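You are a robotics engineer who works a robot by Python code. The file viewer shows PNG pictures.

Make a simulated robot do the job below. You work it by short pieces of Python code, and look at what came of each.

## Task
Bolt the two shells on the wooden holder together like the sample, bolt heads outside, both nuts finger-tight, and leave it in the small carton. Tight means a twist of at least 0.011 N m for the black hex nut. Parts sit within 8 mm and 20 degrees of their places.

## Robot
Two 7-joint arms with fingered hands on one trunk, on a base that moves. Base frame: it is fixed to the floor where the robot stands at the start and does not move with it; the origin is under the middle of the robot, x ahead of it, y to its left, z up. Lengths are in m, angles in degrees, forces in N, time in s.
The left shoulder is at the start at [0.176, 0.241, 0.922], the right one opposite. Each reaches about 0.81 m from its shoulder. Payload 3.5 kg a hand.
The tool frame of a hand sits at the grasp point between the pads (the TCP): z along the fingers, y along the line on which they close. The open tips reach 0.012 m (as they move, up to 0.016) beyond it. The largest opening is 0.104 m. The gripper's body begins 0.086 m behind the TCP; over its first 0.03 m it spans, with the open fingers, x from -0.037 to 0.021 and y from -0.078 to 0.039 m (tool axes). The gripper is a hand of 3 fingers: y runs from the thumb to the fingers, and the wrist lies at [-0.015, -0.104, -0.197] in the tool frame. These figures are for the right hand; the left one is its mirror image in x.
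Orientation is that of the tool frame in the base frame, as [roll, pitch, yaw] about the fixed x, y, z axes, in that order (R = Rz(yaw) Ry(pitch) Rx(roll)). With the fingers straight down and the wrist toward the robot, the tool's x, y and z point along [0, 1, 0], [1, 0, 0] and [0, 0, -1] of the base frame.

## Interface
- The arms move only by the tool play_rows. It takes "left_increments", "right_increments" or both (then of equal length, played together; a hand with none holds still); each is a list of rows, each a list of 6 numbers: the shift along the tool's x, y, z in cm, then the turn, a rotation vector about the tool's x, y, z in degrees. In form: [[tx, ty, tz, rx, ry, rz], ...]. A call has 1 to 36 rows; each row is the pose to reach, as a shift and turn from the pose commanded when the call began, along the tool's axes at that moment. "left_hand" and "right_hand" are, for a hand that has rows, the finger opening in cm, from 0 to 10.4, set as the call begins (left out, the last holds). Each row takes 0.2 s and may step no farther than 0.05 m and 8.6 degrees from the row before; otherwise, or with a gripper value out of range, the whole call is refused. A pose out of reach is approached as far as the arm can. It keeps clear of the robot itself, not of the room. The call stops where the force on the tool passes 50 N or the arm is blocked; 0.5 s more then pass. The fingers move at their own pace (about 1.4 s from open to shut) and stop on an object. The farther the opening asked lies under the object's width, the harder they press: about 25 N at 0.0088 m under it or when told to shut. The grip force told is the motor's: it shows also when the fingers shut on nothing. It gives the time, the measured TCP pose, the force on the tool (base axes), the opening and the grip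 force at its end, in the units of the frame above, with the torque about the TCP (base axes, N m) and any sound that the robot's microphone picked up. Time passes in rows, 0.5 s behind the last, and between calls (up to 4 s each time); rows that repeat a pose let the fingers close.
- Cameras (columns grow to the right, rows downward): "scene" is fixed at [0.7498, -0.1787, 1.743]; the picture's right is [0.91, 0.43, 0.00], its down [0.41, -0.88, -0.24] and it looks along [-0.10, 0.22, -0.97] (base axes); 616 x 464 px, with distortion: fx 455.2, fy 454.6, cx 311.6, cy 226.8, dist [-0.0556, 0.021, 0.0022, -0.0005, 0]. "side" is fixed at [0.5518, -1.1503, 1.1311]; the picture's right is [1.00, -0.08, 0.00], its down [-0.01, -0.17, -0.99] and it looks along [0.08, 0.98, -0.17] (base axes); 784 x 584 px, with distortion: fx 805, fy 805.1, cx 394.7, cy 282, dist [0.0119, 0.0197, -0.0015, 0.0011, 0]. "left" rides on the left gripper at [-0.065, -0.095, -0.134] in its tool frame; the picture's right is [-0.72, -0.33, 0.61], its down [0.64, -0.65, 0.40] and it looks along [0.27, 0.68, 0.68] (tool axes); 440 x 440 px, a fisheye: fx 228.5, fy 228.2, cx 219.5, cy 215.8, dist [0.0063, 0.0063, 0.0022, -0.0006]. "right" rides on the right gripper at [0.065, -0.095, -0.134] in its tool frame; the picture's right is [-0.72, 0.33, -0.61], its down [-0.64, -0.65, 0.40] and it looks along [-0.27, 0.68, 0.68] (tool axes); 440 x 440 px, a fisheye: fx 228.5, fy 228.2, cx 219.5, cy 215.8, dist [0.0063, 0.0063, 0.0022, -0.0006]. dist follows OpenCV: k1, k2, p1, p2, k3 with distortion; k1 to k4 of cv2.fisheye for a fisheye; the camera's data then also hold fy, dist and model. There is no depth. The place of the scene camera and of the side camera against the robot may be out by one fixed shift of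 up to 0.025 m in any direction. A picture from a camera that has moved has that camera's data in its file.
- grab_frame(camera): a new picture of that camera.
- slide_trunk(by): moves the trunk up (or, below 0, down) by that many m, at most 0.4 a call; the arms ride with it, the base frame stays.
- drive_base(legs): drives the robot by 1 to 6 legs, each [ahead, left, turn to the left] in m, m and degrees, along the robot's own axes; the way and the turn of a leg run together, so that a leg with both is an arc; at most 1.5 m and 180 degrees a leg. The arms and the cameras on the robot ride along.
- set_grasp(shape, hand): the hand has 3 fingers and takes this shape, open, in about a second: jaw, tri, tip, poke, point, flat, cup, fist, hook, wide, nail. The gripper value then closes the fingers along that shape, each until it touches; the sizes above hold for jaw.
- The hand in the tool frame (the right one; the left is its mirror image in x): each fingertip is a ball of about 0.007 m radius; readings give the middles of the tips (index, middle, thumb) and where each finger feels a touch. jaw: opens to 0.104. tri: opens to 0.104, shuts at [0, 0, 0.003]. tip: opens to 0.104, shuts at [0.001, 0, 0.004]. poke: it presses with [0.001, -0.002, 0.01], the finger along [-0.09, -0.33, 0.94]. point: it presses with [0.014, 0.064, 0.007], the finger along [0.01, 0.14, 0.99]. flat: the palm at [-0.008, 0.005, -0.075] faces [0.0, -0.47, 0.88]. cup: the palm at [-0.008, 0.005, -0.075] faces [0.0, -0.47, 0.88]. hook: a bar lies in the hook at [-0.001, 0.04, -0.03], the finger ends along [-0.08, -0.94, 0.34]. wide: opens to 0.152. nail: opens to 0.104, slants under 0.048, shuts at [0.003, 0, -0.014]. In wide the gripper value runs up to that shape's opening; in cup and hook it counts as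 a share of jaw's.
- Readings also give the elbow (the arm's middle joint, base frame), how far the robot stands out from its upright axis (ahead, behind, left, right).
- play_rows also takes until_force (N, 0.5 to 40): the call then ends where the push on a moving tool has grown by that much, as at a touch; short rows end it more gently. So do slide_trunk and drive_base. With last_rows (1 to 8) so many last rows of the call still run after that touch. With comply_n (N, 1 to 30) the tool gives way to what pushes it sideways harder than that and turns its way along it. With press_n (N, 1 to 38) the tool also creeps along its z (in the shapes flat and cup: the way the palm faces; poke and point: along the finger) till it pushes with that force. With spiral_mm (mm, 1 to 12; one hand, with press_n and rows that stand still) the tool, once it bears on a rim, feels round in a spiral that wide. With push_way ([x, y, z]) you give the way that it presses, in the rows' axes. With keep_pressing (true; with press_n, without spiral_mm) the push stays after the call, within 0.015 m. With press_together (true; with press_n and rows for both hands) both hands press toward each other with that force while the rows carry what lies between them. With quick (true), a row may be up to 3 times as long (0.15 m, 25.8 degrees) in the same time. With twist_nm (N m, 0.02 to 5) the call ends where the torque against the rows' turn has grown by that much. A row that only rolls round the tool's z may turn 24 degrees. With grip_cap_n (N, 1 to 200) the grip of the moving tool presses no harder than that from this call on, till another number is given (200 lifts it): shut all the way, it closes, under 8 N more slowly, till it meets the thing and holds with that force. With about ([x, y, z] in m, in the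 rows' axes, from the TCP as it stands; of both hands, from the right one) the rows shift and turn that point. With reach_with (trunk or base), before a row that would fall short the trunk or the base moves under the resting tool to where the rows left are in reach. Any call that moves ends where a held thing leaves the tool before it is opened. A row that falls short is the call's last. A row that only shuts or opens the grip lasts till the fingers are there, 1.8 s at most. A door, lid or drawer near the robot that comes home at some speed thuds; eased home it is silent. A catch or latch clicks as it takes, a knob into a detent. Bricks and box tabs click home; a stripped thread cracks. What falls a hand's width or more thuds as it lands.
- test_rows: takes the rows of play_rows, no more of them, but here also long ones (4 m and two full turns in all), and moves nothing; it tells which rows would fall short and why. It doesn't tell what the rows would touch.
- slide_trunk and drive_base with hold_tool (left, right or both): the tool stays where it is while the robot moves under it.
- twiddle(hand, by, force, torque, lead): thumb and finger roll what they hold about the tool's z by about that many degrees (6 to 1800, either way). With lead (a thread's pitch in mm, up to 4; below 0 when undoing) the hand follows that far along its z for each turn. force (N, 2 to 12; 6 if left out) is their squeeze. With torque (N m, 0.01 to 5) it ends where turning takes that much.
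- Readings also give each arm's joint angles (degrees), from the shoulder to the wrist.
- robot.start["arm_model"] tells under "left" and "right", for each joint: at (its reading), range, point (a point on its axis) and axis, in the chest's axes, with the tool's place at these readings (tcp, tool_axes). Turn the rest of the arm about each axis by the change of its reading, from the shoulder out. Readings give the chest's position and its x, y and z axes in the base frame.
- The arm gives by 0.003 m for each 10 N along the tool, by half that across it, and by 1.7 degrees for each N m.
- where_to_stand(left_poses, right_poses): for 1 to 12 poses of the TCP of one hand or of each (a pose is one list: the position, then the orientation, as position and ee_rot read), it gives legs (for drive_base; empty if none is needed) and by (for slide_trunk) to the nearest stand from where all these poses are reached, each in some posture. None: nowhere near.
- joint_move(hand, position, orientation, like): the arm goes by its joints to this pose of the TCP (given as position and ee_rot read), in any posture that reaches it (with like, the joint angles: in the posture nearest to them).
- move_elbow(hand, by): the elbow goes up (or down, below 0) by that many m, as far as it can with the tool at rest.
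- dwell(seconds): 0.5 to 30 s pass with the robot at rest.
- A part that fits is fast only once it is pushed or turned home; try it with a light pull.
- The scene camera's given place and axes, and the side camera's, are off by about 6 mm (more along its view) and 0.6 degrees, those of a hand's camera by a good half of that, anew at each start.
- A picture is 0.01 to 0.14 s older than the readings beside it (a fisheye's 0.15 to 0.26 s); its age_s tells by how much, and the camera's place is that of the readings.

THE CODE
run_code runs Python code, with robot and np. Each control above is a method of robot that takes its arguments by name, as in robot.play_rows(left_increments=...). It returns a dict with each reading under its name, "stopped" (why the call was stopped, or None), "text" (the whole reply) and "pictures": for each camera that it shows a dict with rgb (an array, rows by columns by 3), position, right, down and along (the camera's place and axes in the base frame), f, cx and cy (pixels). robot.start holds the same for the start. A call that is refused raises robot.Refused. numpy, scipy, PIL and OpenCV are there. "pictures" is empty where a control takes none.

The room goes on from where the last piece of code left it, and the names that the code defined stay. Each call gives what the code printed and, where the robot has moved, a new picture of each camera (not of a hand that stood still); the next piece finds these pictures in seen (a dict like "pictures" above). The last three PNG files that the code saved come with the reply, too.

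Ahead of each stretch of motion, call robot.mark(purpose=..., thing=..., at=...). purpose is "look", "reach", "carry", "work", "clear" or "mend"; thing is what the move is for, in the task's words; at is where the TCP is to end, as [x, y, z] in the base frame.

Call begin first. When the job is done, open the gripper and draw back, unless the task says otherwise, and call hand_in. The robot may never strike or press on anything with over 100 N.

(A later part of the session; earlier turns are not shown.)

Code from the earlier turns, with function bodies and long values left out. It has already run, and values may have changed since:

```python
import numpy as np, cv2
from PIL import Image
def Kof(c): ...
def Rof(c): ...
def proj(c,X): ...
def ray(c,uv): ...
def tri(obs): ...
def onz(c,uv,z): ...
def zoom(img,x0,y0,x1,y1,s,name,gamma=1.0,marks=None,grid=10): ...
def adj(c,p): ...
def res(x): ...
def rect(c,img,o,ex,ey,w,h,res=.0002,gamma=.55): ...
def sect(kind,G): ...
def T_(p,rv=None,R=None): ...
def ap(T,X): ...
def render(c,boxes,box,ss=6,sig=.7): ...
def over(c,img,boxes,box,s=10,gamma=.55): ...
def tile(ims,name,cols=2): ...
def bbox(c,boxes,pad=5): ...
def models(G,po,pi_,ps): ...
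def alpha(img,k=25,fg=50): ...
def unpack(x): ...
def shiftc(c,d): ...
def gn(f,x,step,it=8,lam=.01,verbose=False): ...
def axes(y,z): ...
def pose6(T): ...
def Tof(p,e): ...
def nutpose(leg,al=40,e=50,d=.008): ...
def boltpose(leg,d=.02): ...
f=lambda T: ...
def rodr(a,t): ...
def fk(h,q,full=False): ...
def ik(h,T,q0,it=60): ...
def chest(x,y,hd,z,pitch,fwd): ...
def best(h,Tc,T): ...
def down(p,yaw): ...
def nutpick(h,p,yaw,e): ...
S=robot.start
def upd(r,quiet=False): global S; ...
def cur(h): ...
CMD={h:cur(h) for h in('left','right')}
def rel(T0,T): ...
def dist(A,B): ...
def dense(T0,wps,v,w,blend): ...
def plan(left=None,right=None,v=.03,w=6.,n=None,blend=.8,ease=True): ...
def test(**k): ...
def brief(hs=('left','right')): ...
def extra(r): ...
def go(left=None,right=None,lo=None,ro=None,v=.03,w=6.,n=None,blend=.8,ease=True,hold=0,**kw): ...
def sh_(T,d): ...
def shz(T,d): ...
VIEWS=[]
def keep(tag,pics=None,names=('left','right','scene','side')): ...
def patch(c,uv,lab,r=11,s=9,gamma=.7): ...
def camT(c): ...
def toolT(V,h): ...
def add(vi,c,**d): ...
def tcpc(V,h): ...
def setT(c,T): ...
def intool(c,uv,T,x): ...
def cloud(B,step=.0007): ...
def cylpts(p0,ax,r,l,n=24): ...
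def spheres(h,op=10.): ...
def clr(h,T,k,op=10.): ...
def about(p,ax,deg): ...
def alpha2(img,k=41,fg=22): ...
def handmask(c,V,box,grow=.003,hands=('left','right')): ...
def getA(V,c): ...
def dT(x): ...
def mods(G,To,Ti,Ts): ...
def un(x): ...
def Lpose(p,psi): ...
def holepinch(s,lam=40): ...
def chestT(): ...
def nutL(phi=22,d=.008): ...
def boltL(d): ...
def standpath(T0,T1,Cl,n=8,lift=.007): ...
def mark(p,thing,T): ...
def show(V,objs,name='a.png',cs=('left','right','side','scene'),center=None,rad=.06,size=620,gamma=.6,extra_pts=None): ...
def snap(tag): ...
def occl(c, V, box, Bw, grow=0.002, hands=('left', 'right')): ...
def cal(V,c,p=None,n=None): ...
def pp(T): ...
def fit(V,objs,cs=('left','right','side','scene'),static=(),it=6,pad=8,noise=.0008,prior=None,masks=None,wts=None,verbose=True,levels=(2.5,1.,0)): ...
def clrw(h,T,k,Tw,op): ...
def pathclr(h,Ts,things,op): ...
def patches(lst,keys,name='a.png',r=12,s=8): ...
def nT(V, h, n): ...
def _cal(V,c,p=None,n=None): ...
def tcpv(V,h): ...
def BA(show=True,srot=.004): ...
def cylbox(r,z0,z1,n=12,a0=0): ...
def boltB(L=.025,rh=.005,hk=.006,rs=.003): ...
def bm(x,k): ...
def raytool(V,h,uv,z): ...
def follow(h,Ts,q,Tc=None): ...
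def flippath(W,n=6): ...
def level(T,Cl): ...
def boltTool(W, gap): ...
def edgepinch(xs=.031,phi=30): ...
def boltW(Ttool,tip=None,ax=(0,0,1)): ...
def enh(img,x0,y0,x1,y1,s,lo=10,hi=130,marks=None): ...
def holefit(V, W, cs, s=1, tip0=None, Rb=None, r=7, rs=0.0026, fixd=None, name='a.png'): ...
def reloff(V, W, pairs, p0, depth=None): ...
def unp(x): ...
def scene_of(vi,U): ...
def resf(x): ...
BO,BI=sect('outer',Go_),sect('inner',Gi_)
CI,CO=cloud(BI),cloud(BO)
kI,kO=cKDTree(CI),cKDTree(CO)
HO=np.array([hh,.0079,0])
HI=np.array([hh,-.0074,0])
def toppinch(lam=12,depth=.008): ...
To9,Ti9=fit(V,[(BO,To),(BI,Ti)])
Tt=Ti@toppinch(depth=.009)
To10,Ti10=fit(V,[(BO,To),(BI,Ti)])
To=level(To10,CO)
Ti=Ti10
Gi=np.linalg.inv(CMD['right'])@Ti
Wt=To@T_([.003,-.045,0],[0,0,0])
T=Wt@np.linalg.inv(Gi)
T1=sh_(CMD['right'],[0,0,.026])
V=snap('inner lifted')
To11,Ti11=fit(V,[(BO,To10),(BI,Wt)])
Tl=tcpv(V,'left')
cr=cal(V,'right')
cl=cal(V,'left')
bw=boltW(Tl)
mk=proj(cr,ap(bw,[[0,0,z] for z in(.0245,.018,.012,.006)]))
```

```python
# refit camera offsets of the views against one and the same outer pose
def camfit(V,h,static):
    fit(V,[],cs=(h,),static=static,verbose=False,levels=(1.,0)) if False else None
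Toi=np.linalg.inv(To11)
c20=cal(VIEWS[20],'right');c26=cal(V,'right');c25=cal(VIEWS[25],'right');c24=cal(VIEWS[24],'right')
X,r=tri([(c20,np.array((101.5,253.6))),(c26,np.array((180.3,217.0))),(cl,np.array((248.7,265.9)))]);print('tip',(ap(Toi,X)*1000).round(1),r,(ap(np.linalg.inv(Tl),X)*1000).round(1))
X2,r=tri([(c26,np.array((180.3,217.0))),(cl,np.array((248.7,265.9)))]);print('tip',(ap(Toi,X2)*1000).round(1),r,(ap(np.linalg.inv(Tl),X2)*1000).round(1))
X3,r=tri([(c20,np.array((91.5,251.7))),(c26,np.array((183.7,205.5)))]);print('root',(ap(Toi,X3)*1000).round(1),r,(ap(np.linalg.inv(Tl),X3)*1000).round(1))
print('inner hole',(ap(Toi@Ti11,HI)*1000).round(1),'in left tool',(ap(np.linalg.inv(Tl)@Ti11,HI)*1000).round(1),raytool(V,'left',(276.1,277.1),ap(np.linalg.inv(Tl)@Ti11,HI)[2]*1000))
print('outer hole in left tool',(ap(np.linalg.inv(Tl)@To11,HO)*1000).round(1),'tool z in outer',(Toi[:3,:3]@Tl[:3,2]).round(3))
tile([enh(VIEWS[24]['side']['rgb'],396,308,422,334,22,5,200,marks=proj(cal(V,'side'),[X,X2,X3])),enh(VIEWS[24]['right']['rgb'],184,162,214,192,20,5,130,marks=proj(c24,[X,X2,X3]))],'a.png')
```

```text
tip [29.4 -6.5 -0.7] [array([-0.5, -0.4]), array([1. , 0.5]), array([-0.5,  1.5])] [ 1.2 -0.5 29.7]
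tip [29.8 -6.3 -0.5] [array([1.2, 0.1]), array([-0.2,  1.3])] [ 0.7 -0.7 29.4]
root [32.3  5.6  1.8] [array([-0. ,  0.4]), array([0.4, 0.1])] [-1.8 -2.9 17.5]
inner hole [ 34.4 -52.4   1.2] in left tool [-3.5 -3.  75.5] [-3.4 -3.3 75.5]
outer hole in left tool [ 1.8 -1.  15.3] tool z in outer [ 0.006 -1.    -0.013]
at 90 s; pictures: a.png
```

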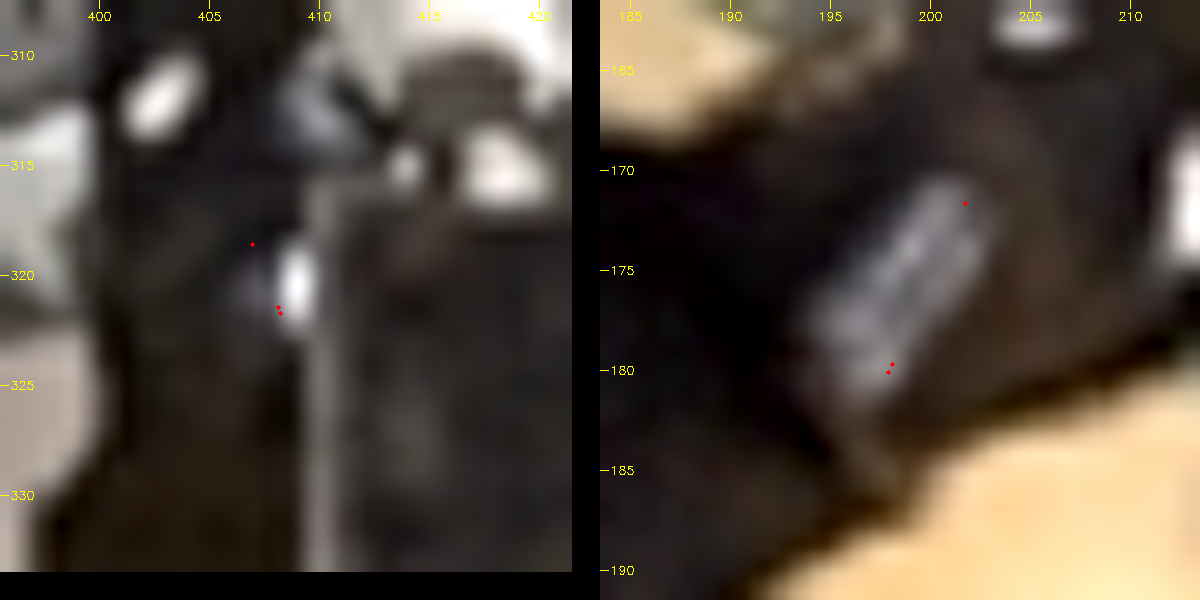

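```python
import inspect
V=VIEWS[26]
Image.fromarray(np.hstack([V['left']['rgb'],V['right']['rgb']])).resize((1760,880),Image.BICUBIC).save('a.png')
Image.fromarray(V['side']['rgb']).resize((1568,1168),Image.BICUBIC).save('b.png')
show(V,[ap(To11,BO),ap(Ti11,BI)],'c.png',rad=.07)
brief()
print(np.round(To11,4),np.round(Ti11,4),np.round(CMD['left'],4),np.round(CMD['right'],4),sep='\n')
```

```text
left pos [0.6795, 0.2342, 0.8335] rot [-84.6, 89.7, 179.0] F [0.0, 0.2, -0.9] M [0.0, 0.02, 0.03] open 0.007 grip 10.0 
   tips [[-0.0003, 0.0092, 0.0048], [0.0086, -0.0027, -0.0593], [-0.001, -0.0107, 0.0023]] q [-4.8, 15.1, 8.2, 100.4, 108.5, -52.8, -3.0] err(tool mm,deg) [ 0.9  0.7 -0.6  0.2 -0.  -0.3]
right pos [0.6689, 0.1516, 0.8837] rot [177.5, 14.9, 155.4] F [-0.5, -0.6, -1.0] M [0.03, -0.01, -0.01] open 0.0021 grip 8.7 
   tips [[0.0026, 0.005, 0.0045], [-0.0091, -0.0021, -0.0587], [0.0005, -0.0068, 0.0016]] q [77.3, 15.2, -80.9, 110.0, 47.5, -64.5, 11.9] err(tool mm,deg) [-1.8 -0.5  0.1 -0.2  0.1 -0.2]
[[-0.0071  0.1261 -0.992   0.6759]
 [-0.0055  0.992   0.1262  0.2128]
 [ 1.      0.0064 -0.0063  0.8038]
 [ 0.      0.      0.      1.    ]]
[[ 0.0291  0.1115 -0.9933  0.6679]
 [-0.0213  0.9936  0.1109  0.1688]
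 [ 0.9993  0.0179  0.0313  0.8094]
 [ 0.      0.      0.      1.    ]]
[[ 0.      0.9941 -0.1083  0.6788]
 [ 0.     -0.1083 -0.9941  0.2337]
 [-1.      0.     -0.      0.8344]
 [ 0.      0.      0.      1.    ]]
[[-0.8769  0.4091  0.2523  0.6675]
 [ 0.4046  0.9117 -0.0721  0.1528]
 [-0.2595  0.0389 -0.965   0.8834]
 [ 0.      0.      0.      1.    ]]
at 90 s; pictures: a.png, b.png, c.png
```

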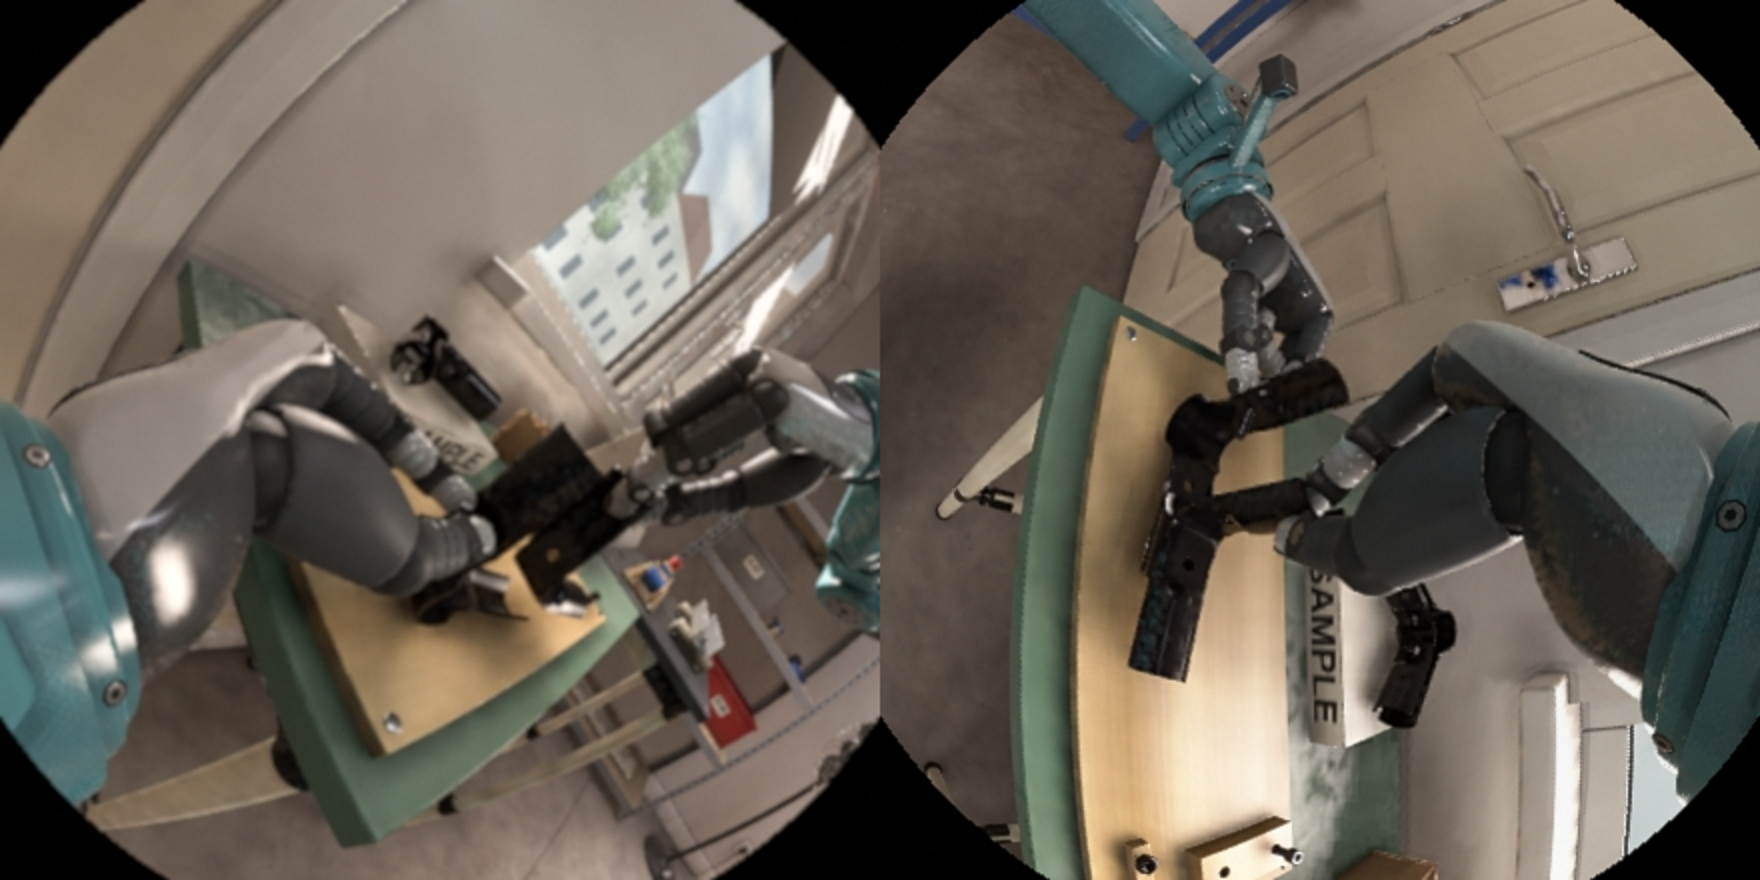

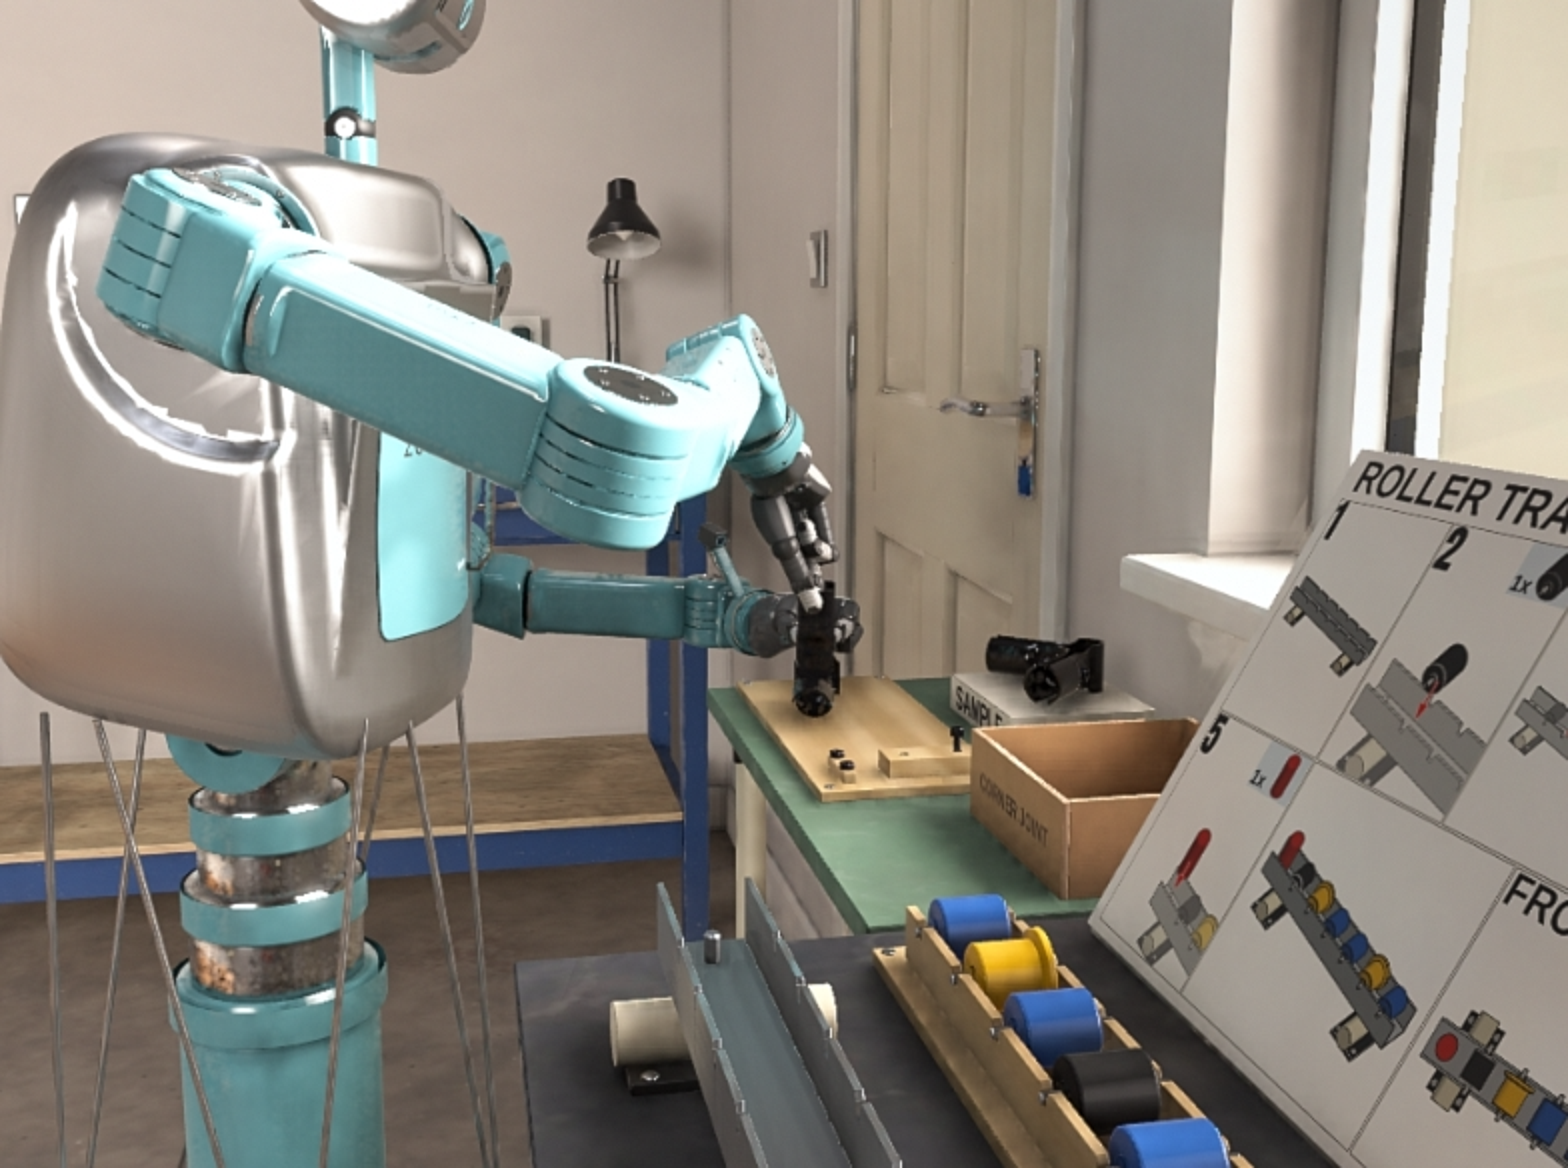

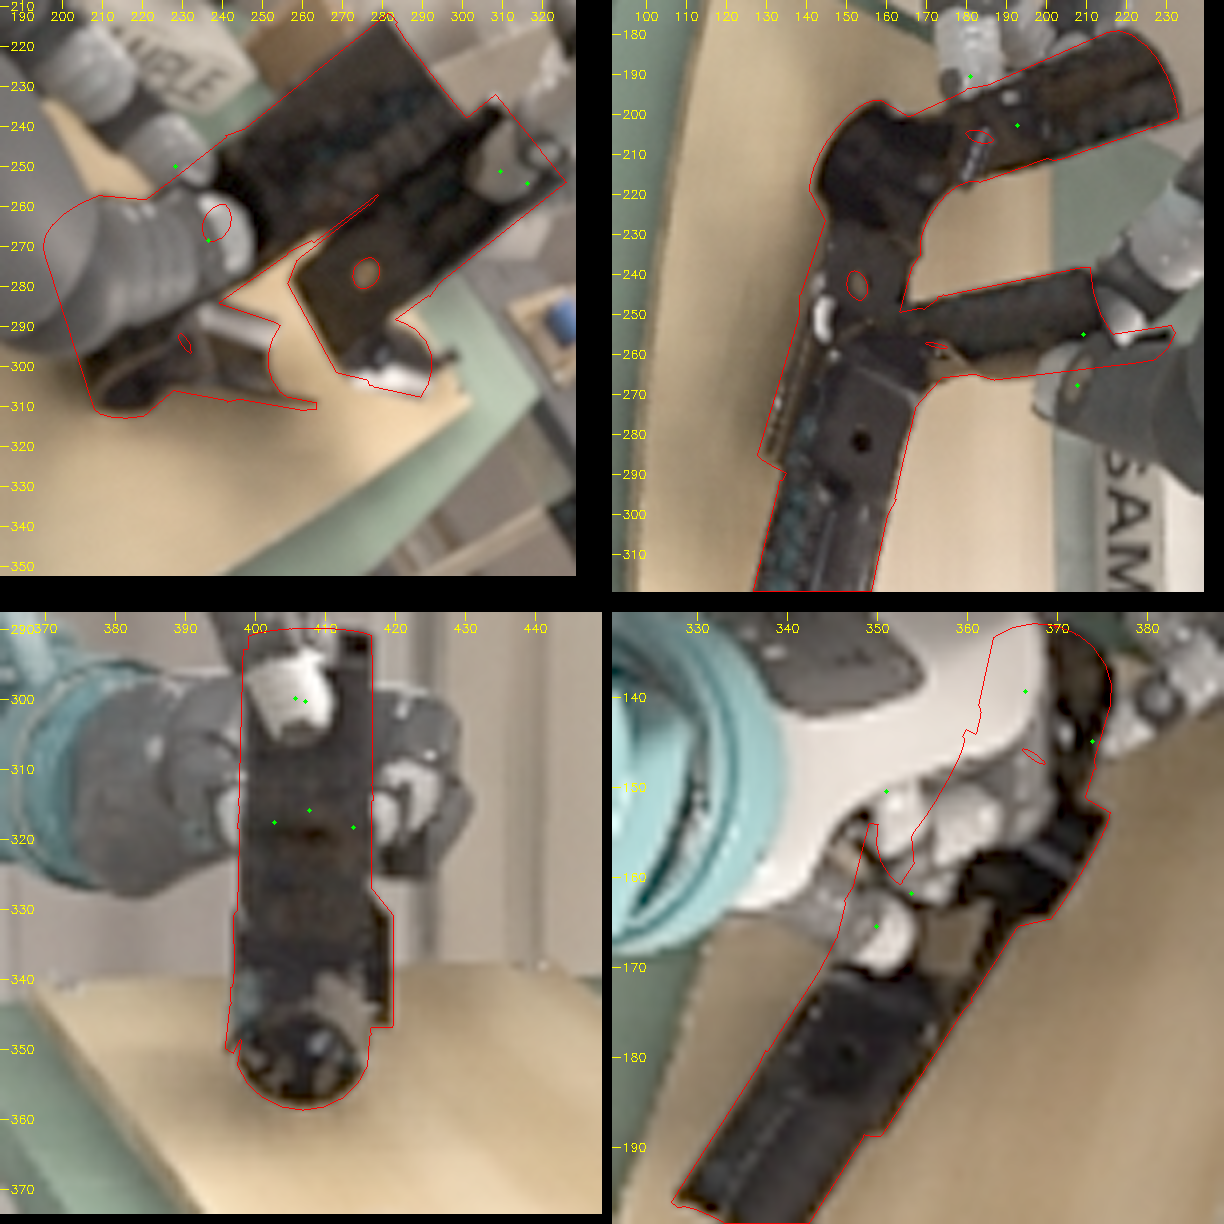

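```python
Gi=np.linalg.inv(CMD['right'])@Ti11   # inner in the commanded right tool frame
def innerAt(hole_mm,W=To11):
    T=W.copy();T[:3,3]=ap(W,np.array(hole_mm)/1000)-W[:3,:3]@np.array(HI);return T@np.linalg.inv(Gi)
print(ap(np.linalg.inv(To11),ap(Ti11,HI))*1000)
Ta=innerAt([30.5,-30,-.4]);Tb=innerAt([29.5,-14,-.6])
print(rel(CMD['right'],Tb))
from scipy.spatial import cKDTree
for T in [CMD['right'],Ta,Tb,innerAt([29.5,-7.4,-.6]),innerAt([29.5,-1,-.6])]:
    c=ap(np.linalg.inv(To11)@T@Gi,CI);d,_=kO.query(c);print('shell-shell',round(d.min()*1000,1),'hand-outer',clrw('right',T,kO,To11,2))
print(test(right=[Ta,Tb]))
```

```text
[ 34.43153656 -52.37560509   1.16476551]
[1.2544345588660577, 3.7020952582754396, 0.2885506040776864, 0.19180770684348072, -2.2862535950333247, 0.7558096946715267]
shell-shell 14.7 hand-outer 38.2
shell-shell 9.8 hand-outer 17.5
shell-shell 8.8 hand-outer 7.4
shell-shell 7.7 hand-outer 4.0
shell-shell 1.5 hand-outer -1.0
3 every row is in reach
right fingertips at the last pose, as now bent (base frame): [[0.674, 0.196, 0.875], [0.663, 0.191, 0.938], [0.67, 0.184, 0.877]]
{'stopped': None, 'text': 'every row is in reach\nright fingertips at the last pose, as now bent (base frame): [[0.674, 0.196, 0.875], [0.663, 0.191, 0.938], [0.67, 0.184, 0.877]]', 'every row is in reach': '', 'right fingertips at the last pose, as now bent (base frame)': [[0.674, 0.196, 0.875], [0.663, 0.191, 0.938], [0.67, 0.184, 0.877]], 'pictures': {}}
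at 90 s; pictures: scene, side
```

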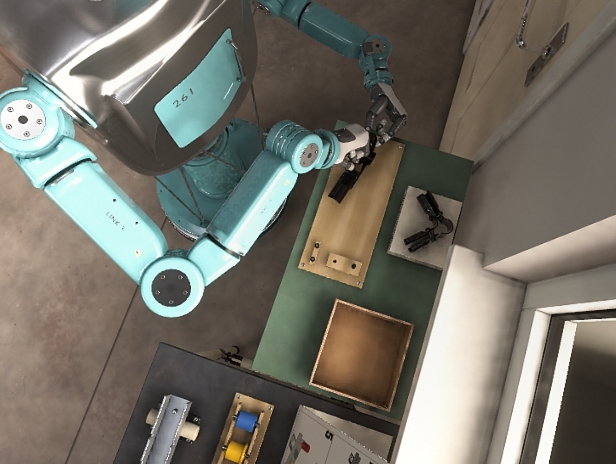

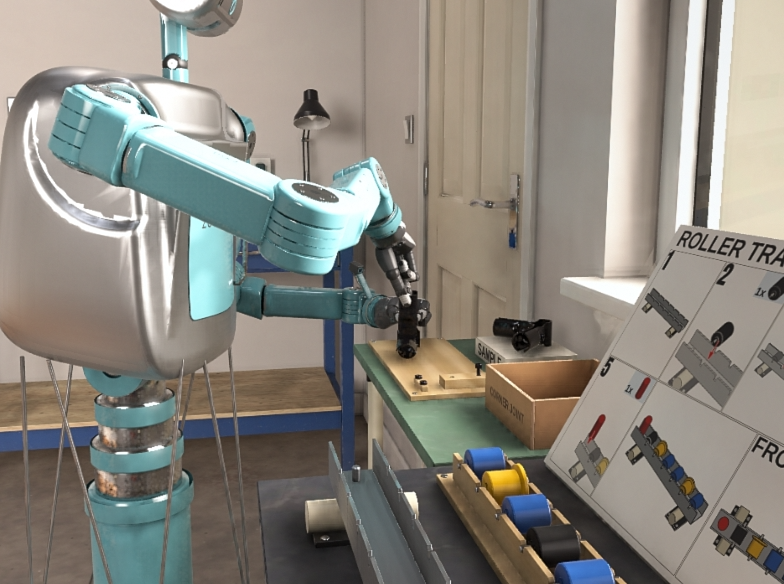

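```python
mark('carry','inner shell',innerAt([29.5,-6,-.6]))
r=go(right=[Ta,Tb],v=.012,hold=1)
V=snap('inner before tip')
Ti12=CMD['right']@Gi
To12,Ti12=fit(V,[(BO,To11),(BI,Ti12)])
print(ap(np.linalg.inv(To12),ap(Ti12,HI))*1000, rel(To12,Ti12))
show(V,[ap(To12,BO),ap(Ti12,BI)],'c.png',rad=.06)
tile([enh(V['left']['rgb'],225,235,295,305,10,5,150),enh(V['right']['rgb'],150,215,220,285,10,5,150)],'a.png')
```

```text
t 91.2
  + left_touch : [[-0.0008, 0.0053, 0.0034], None, [-0.0011, -0.0051, 0.0028]]
  + right_touch : [[0.0025, 0.0005, 0.0034], None, [0.0018, -0.0021, 0.0023]]
  + right joints allow a turn about the tool's z of : [90.0, -100.0]
right pos [0.6728, 0.1912, 0.8796] rot [177.6, 17.3, 154.4] F [-0.3, 0.4, -0.2] M [-0.02, 0.01, 0.0] open 0.0021 grip 8.9 
   tips [[0.0026, 0.005, 0.0045], [-0.0091, -0.0021, -0.0587], [0.0012, -0.0073, 0.0025]] q [76.8, 7.4, -82.5, 105.2, 41.6, -66.4, 15.2] err(tool mm,deg) [-0.7  0.1 -0.7 -0.1 -0.  -0. ]
inner before tip 27 left cam-cmd [ 0.6  1.3 -0.5] read-cmd [ 0.7  0.5 -0.9] rot [ 0.3 -0.  -0.4]
inner before tip 27 right cam-cmd [0.8 0.7 1.1] read-cmd [ 0.5 -0.2  0.9] rot [-0.2 -0.   0. ]
fit 439.5 moved [ 2.1 -0.1  2.   0.6 -5.8 -1.5  0.8  2.9  2.1 -1.7  1.4 -2.9] cam offs [ 0.1  0.1  0.1  0.3 -0.4 -0.2]
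[ 28.88707039 -10.88740055  -3.24424698] [0.06559123945630851, -0.2655176385095048, 0.04546992665233063, -2.7639557715446395, 8.18965680167506, -1.4922551895579423]
at 91 s; pictures: scene, right, side, c.png, a.png
```

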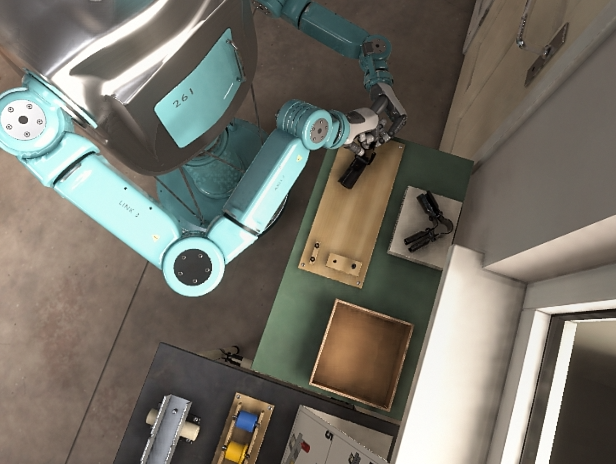

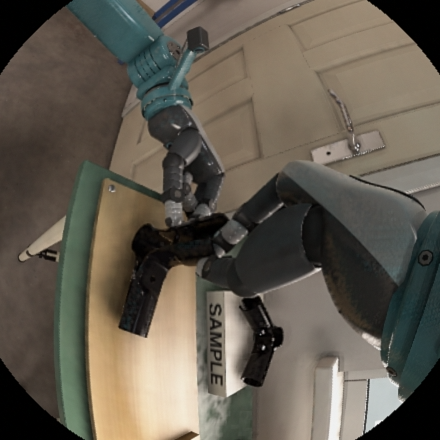

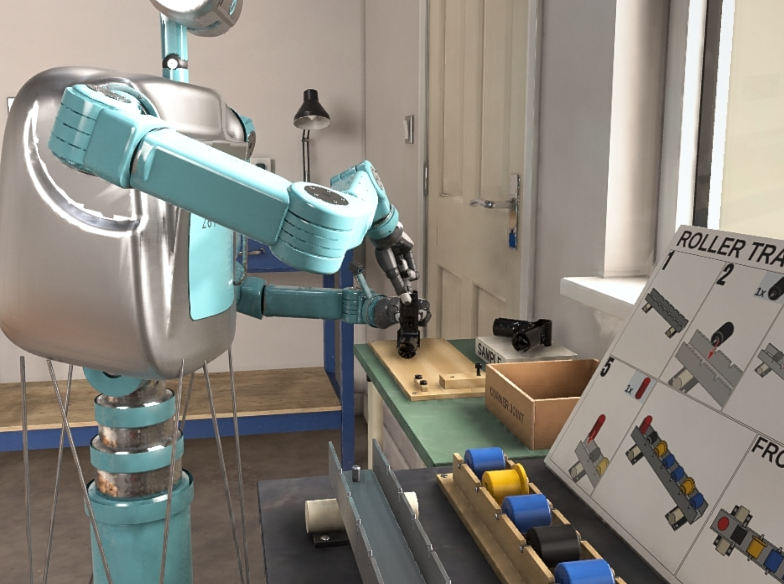

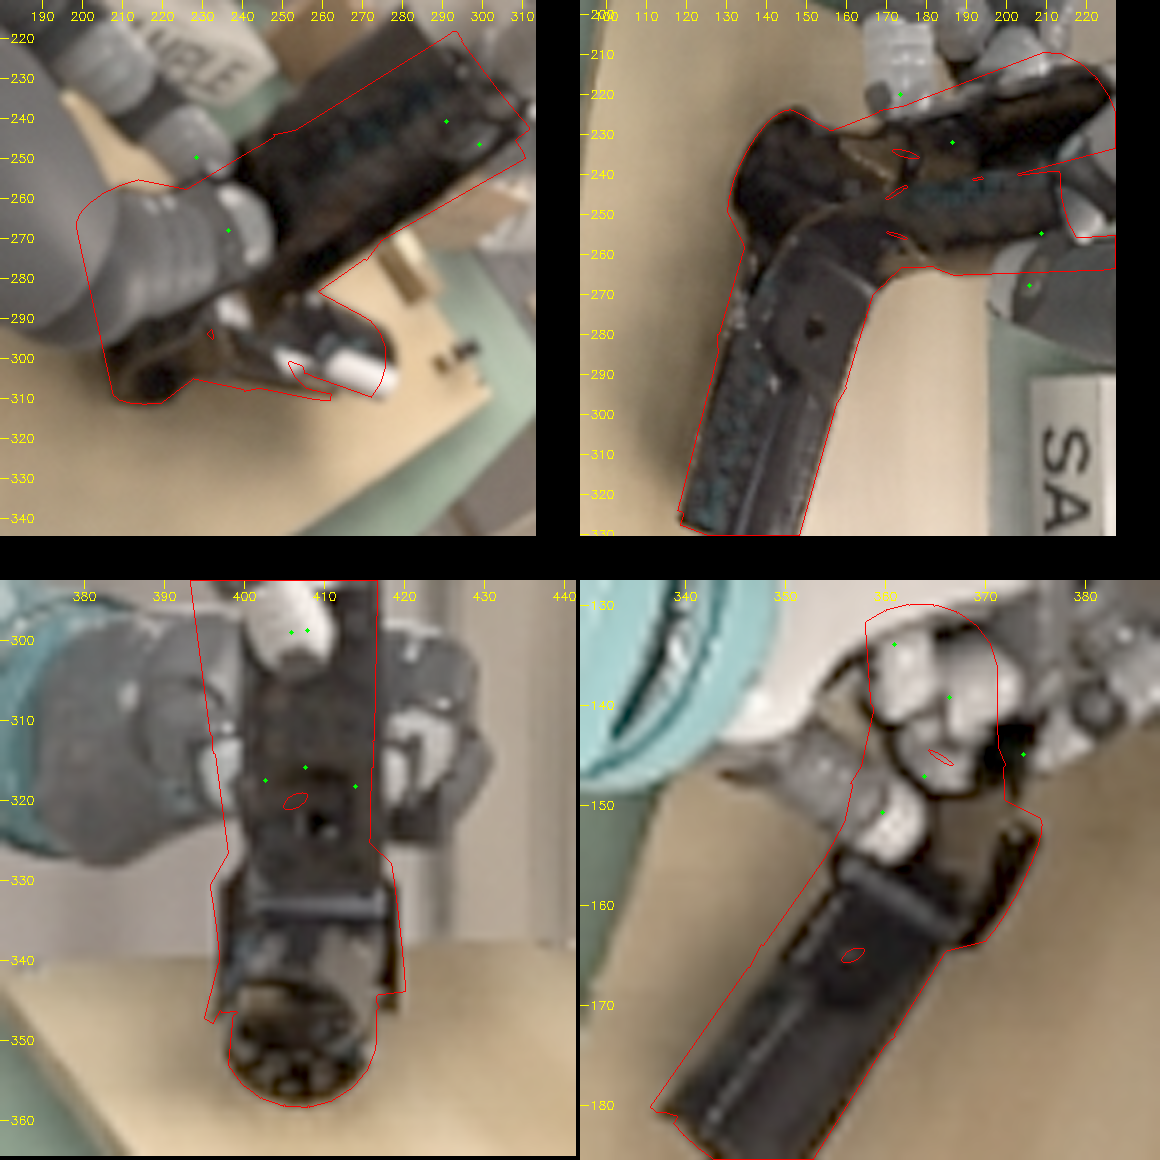

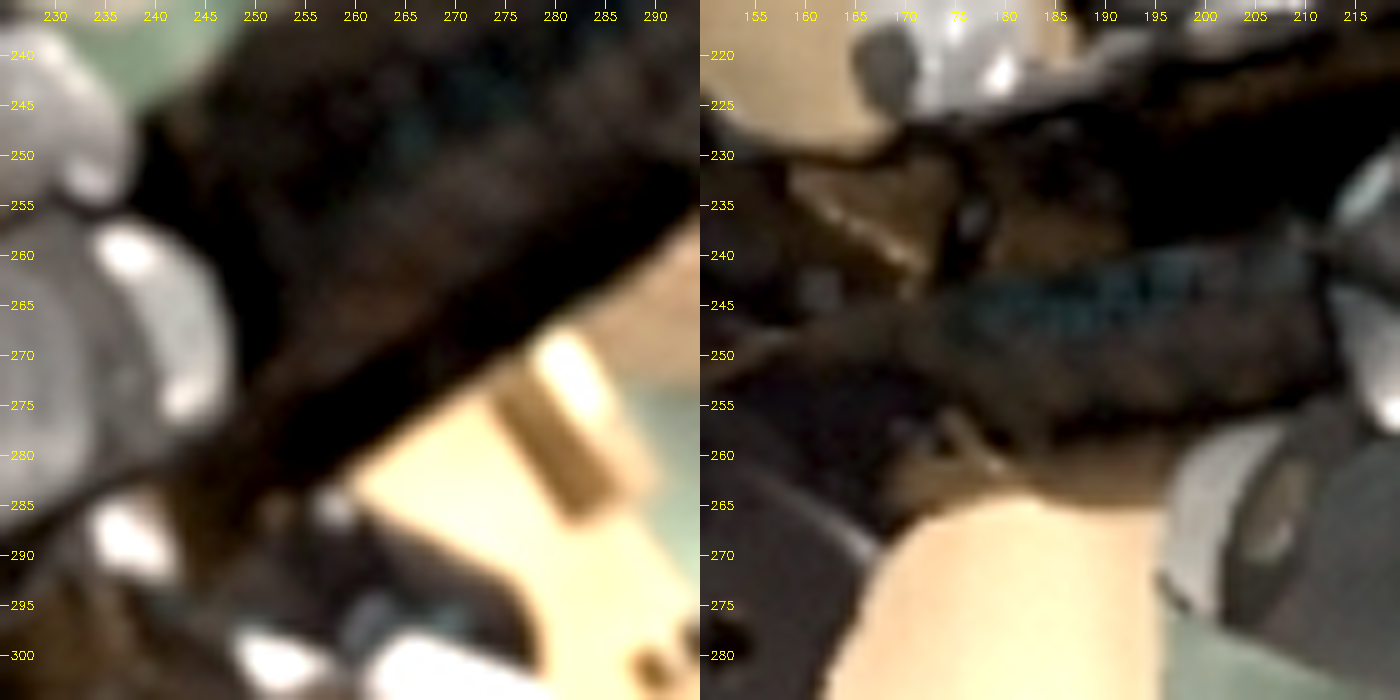

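```python
V=VIEWS[27];V0=VIEWS[26]
V.pop(('n','left'),None);V.pop(('n','right'),None)
To12,Ti12=fit(V,[(BO,To11),(BI,CMD['right']@Gi)],prior=[.1,.1,.1,.2,.2,.2]+[.005]*6)
print(ap(np.linalg.inv(To12),ap(Ti12,HI))*1000, rel(To12,Ti12))
tipw=ap(To11,np.array([29.5,-6.5,-.6])/1000)
ang=np.linspace(0,6.28,24)
ring=lambda T,H,r:ap(T,np.array(H)+np.c_[r*np.cos(ang),0*ang,r*np.sin(ang)])
cS=cal(V,'side');cR=cal(V,'right')
print('side hole',proj(cS,ap(Ti12,HI)),'tip',proj(cS,tipw),'right hole',proj(cR,ap(Ti12,HI)),'tip',proj(cR,tipw))
tile([enh(V0['side']['rgb'],392,303,428,339,18,5,110),enh(V['side']['rgb'],392,303,428,339,18,5,110),
 enh(V0['right']['rgb'],155,232,191,268,18,5,110),enh(V['right']['rgb'],155,232,191,268,18,5,110)],'a.png')
```

```text
fit 477.9 moved [ 1.6 -0.1  1.8  0.5 -5.3 -1.1  0.6  2.7  2.  -1.8  1.2 -2.9] cam offs [ 0.3  0.3 -0.1  0.3 -0.5 -0.2]
[ 29.12886683 -11.11619081  -2.94561152] [0.09150408665612453, -0.26591204579380356, 0.03571124891309507, -2.7710671353098046, 7.410618538982258, -1.9639316484312381]
side hole [[407.33951399 321.46784006]] tip [[408.19060936 321.68052626]] right hole [[172.9098066  255.52499828]] tip [[174.03227671 251.09998624]]
at 91 s; pictures: a.png
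```

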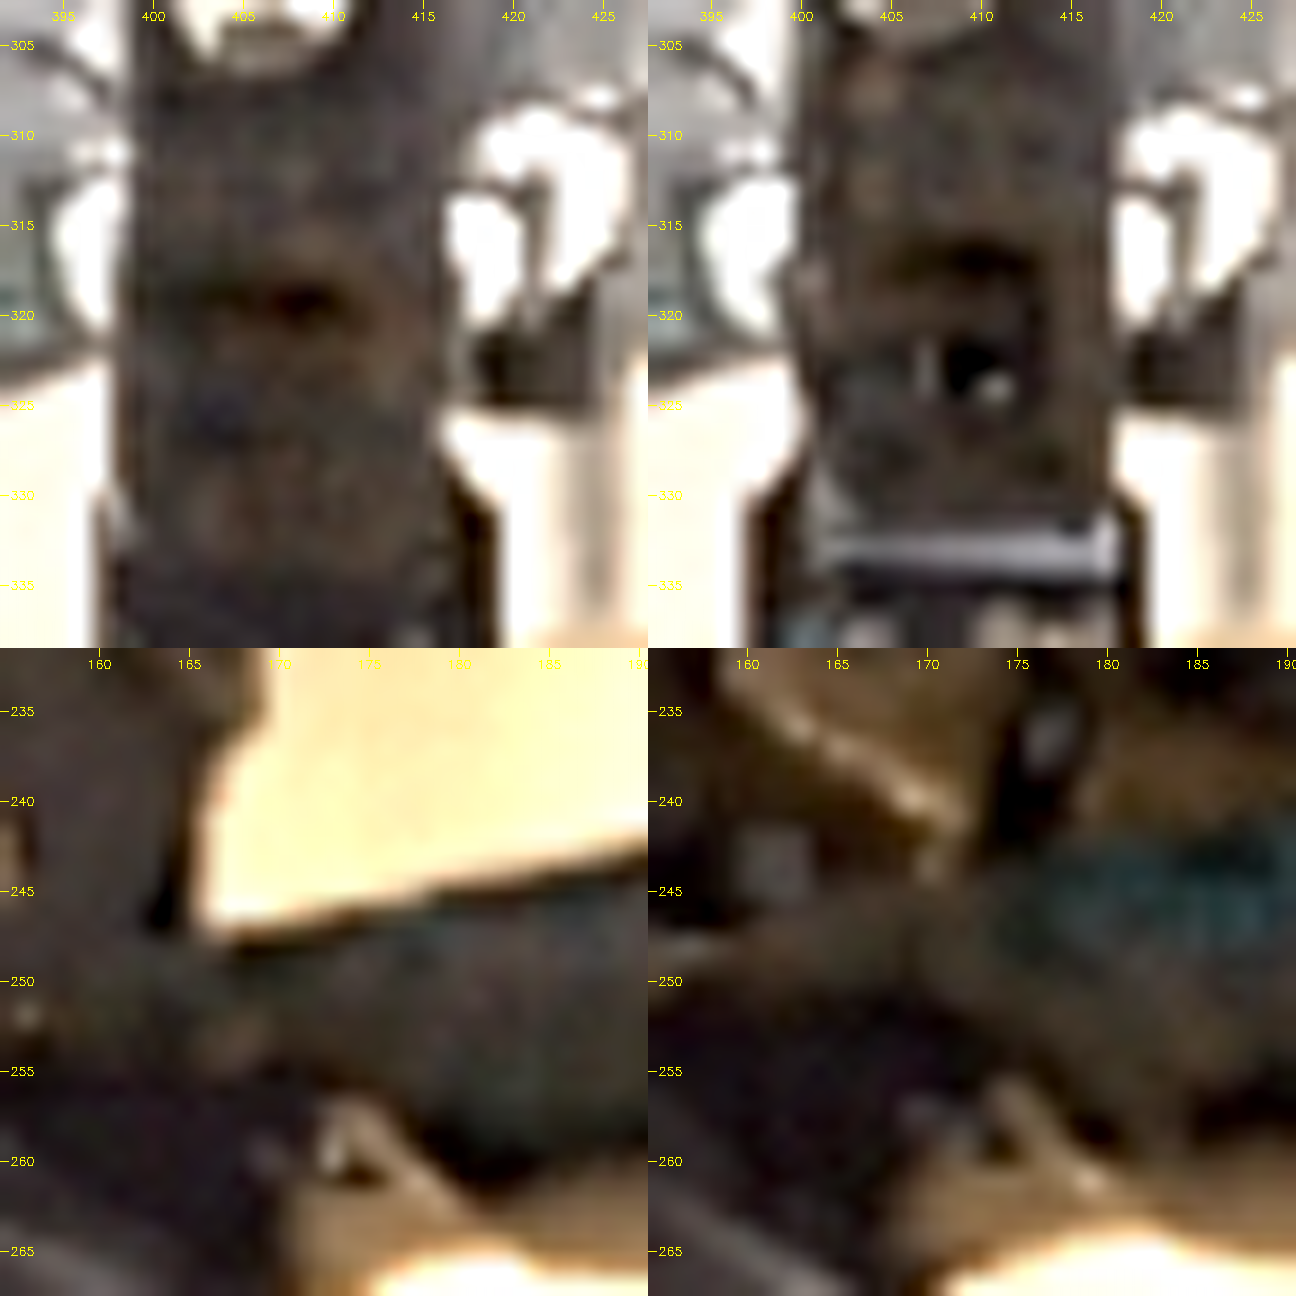

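```python
V.pop(('n','left'),None);V.pop(('n','right'),None)
Ti12,=fit(V,[(BI,CMD['right']@Gi)],static=[ap(To11,BO)],cs=('left','right'))
print(ap(np.linalg.inv(To11),ap(Ti12,HI))*1000, rel(To11,Ti12))
show(V,[ap(To11,BO),ap(Ti12,BI)],'c.png',rad=.06)
d=lambda c:np.clip(128+2*(V[c]['rgb'].astype(int)-V0[c]['rgb'].astype(int)),0,255).astype(np.uint8)
tile([zoom(d('left'),190,205,330,325,5,None),zoom(d('side'),380,280,440,370,7,None),zoom(d('right'),105,200,235,345,4,None)],'a.png',3)
```

```text
fit 638.8 moved [ 1.2  2.1  2.8 -2.2  1.3 -2.7] cam offs [-0.1  0.4  0.2 -0.1 -1.  -0.6]
[ 31.54364647 -12.23744314   1.40373633] [0.32954847659912856, -0.3275141842513818, 0.18142429824160589, -2.4893868374820887, 1.5408890995226672, -3.124267850938047]
at 91 s; pictures: c.png
```

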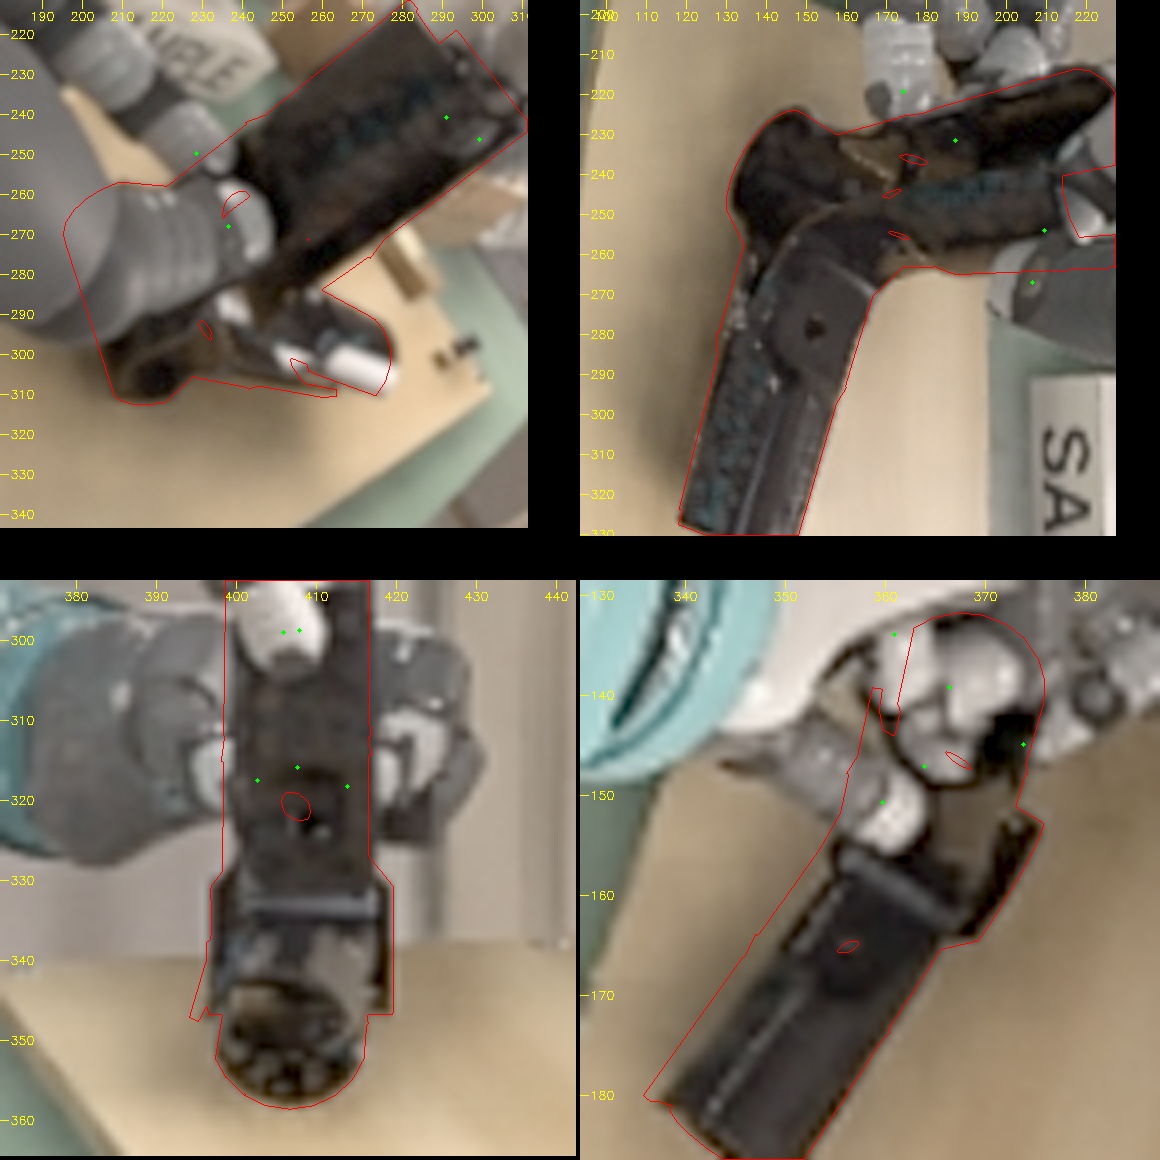

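View /workdir/runs/start0/a.png

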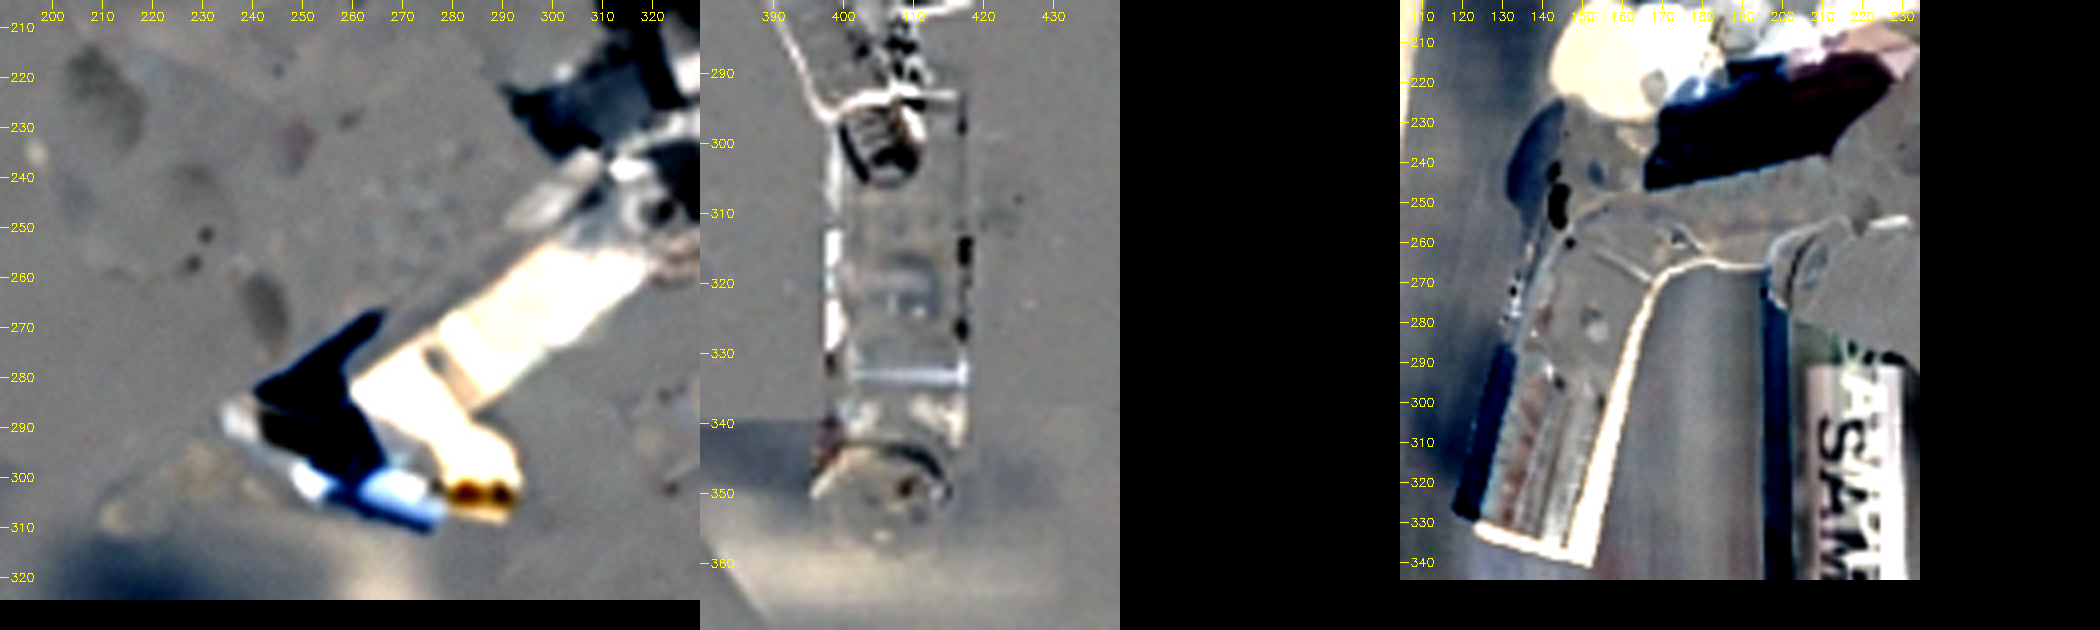

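```python
V=snap('inner before tip, again')
print(V['S']['t'],[ (c,V[c].get('age_s')) for c in ('left','right','side','scene')])
Ti13,=fit(V,[(BI,Ti12)],static=[ap(To11,BO)],cs=('left','right','side'))
print(ap(np.linalg.inv(To11),ap(Ti13,HI))*1000, rel(To11,Ti13))
avg=lambda c,n=12:np.mean([robot.grab_frame(camera=c)['pictures'][c]['rgb'].astype(np.float32) for _ in range(n)],0)
A_s=avg('side');A_r=avg('right');A_l=avg('left')
tile([enh(A_s,392,305,428,341,18,10,90),enh(A_r,155,230,191,266,18,5,100),enh(A_l,232,250,268,286,18,0,70)],'a.png',3)
print(robot.grab_frame(camera='side').keys())
```

```text
inner before tip, again 28 left cam-cmd [ 0.6  1.3 -0.5] read-cmd [ 0.7  0.5 -0.9] rot [ 0.3 -0.  -0.4]
inner before tip, again 28 right cam-cmd [0.8 0.7 1.1] read-cmd [ 0.5 -0.2  0.9] rot [-0.2 -0.   0. ]
91.2 [('left', 0.244), ('right', 0.202), ('side', 0.033), ('scene', 0.024)]
fit 681.1 moved [-2.  -0.1 -1.  -0.3 -1.3  0.6] cam offs [ 0.   0.5  0.1 -0.  -1.1 -0.5]
[ 29.34349921 -12.15051096   0.50387211] [0.09817171823208737, -0.35522742072292, 0.014380951394732389, -2.81991503766824, 0.06778650621331299, -2.4232499320753034]
dict_keys(['stopped', 'text', 'taken', 'pictures'])
at 91 s; pictures: a.png
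```

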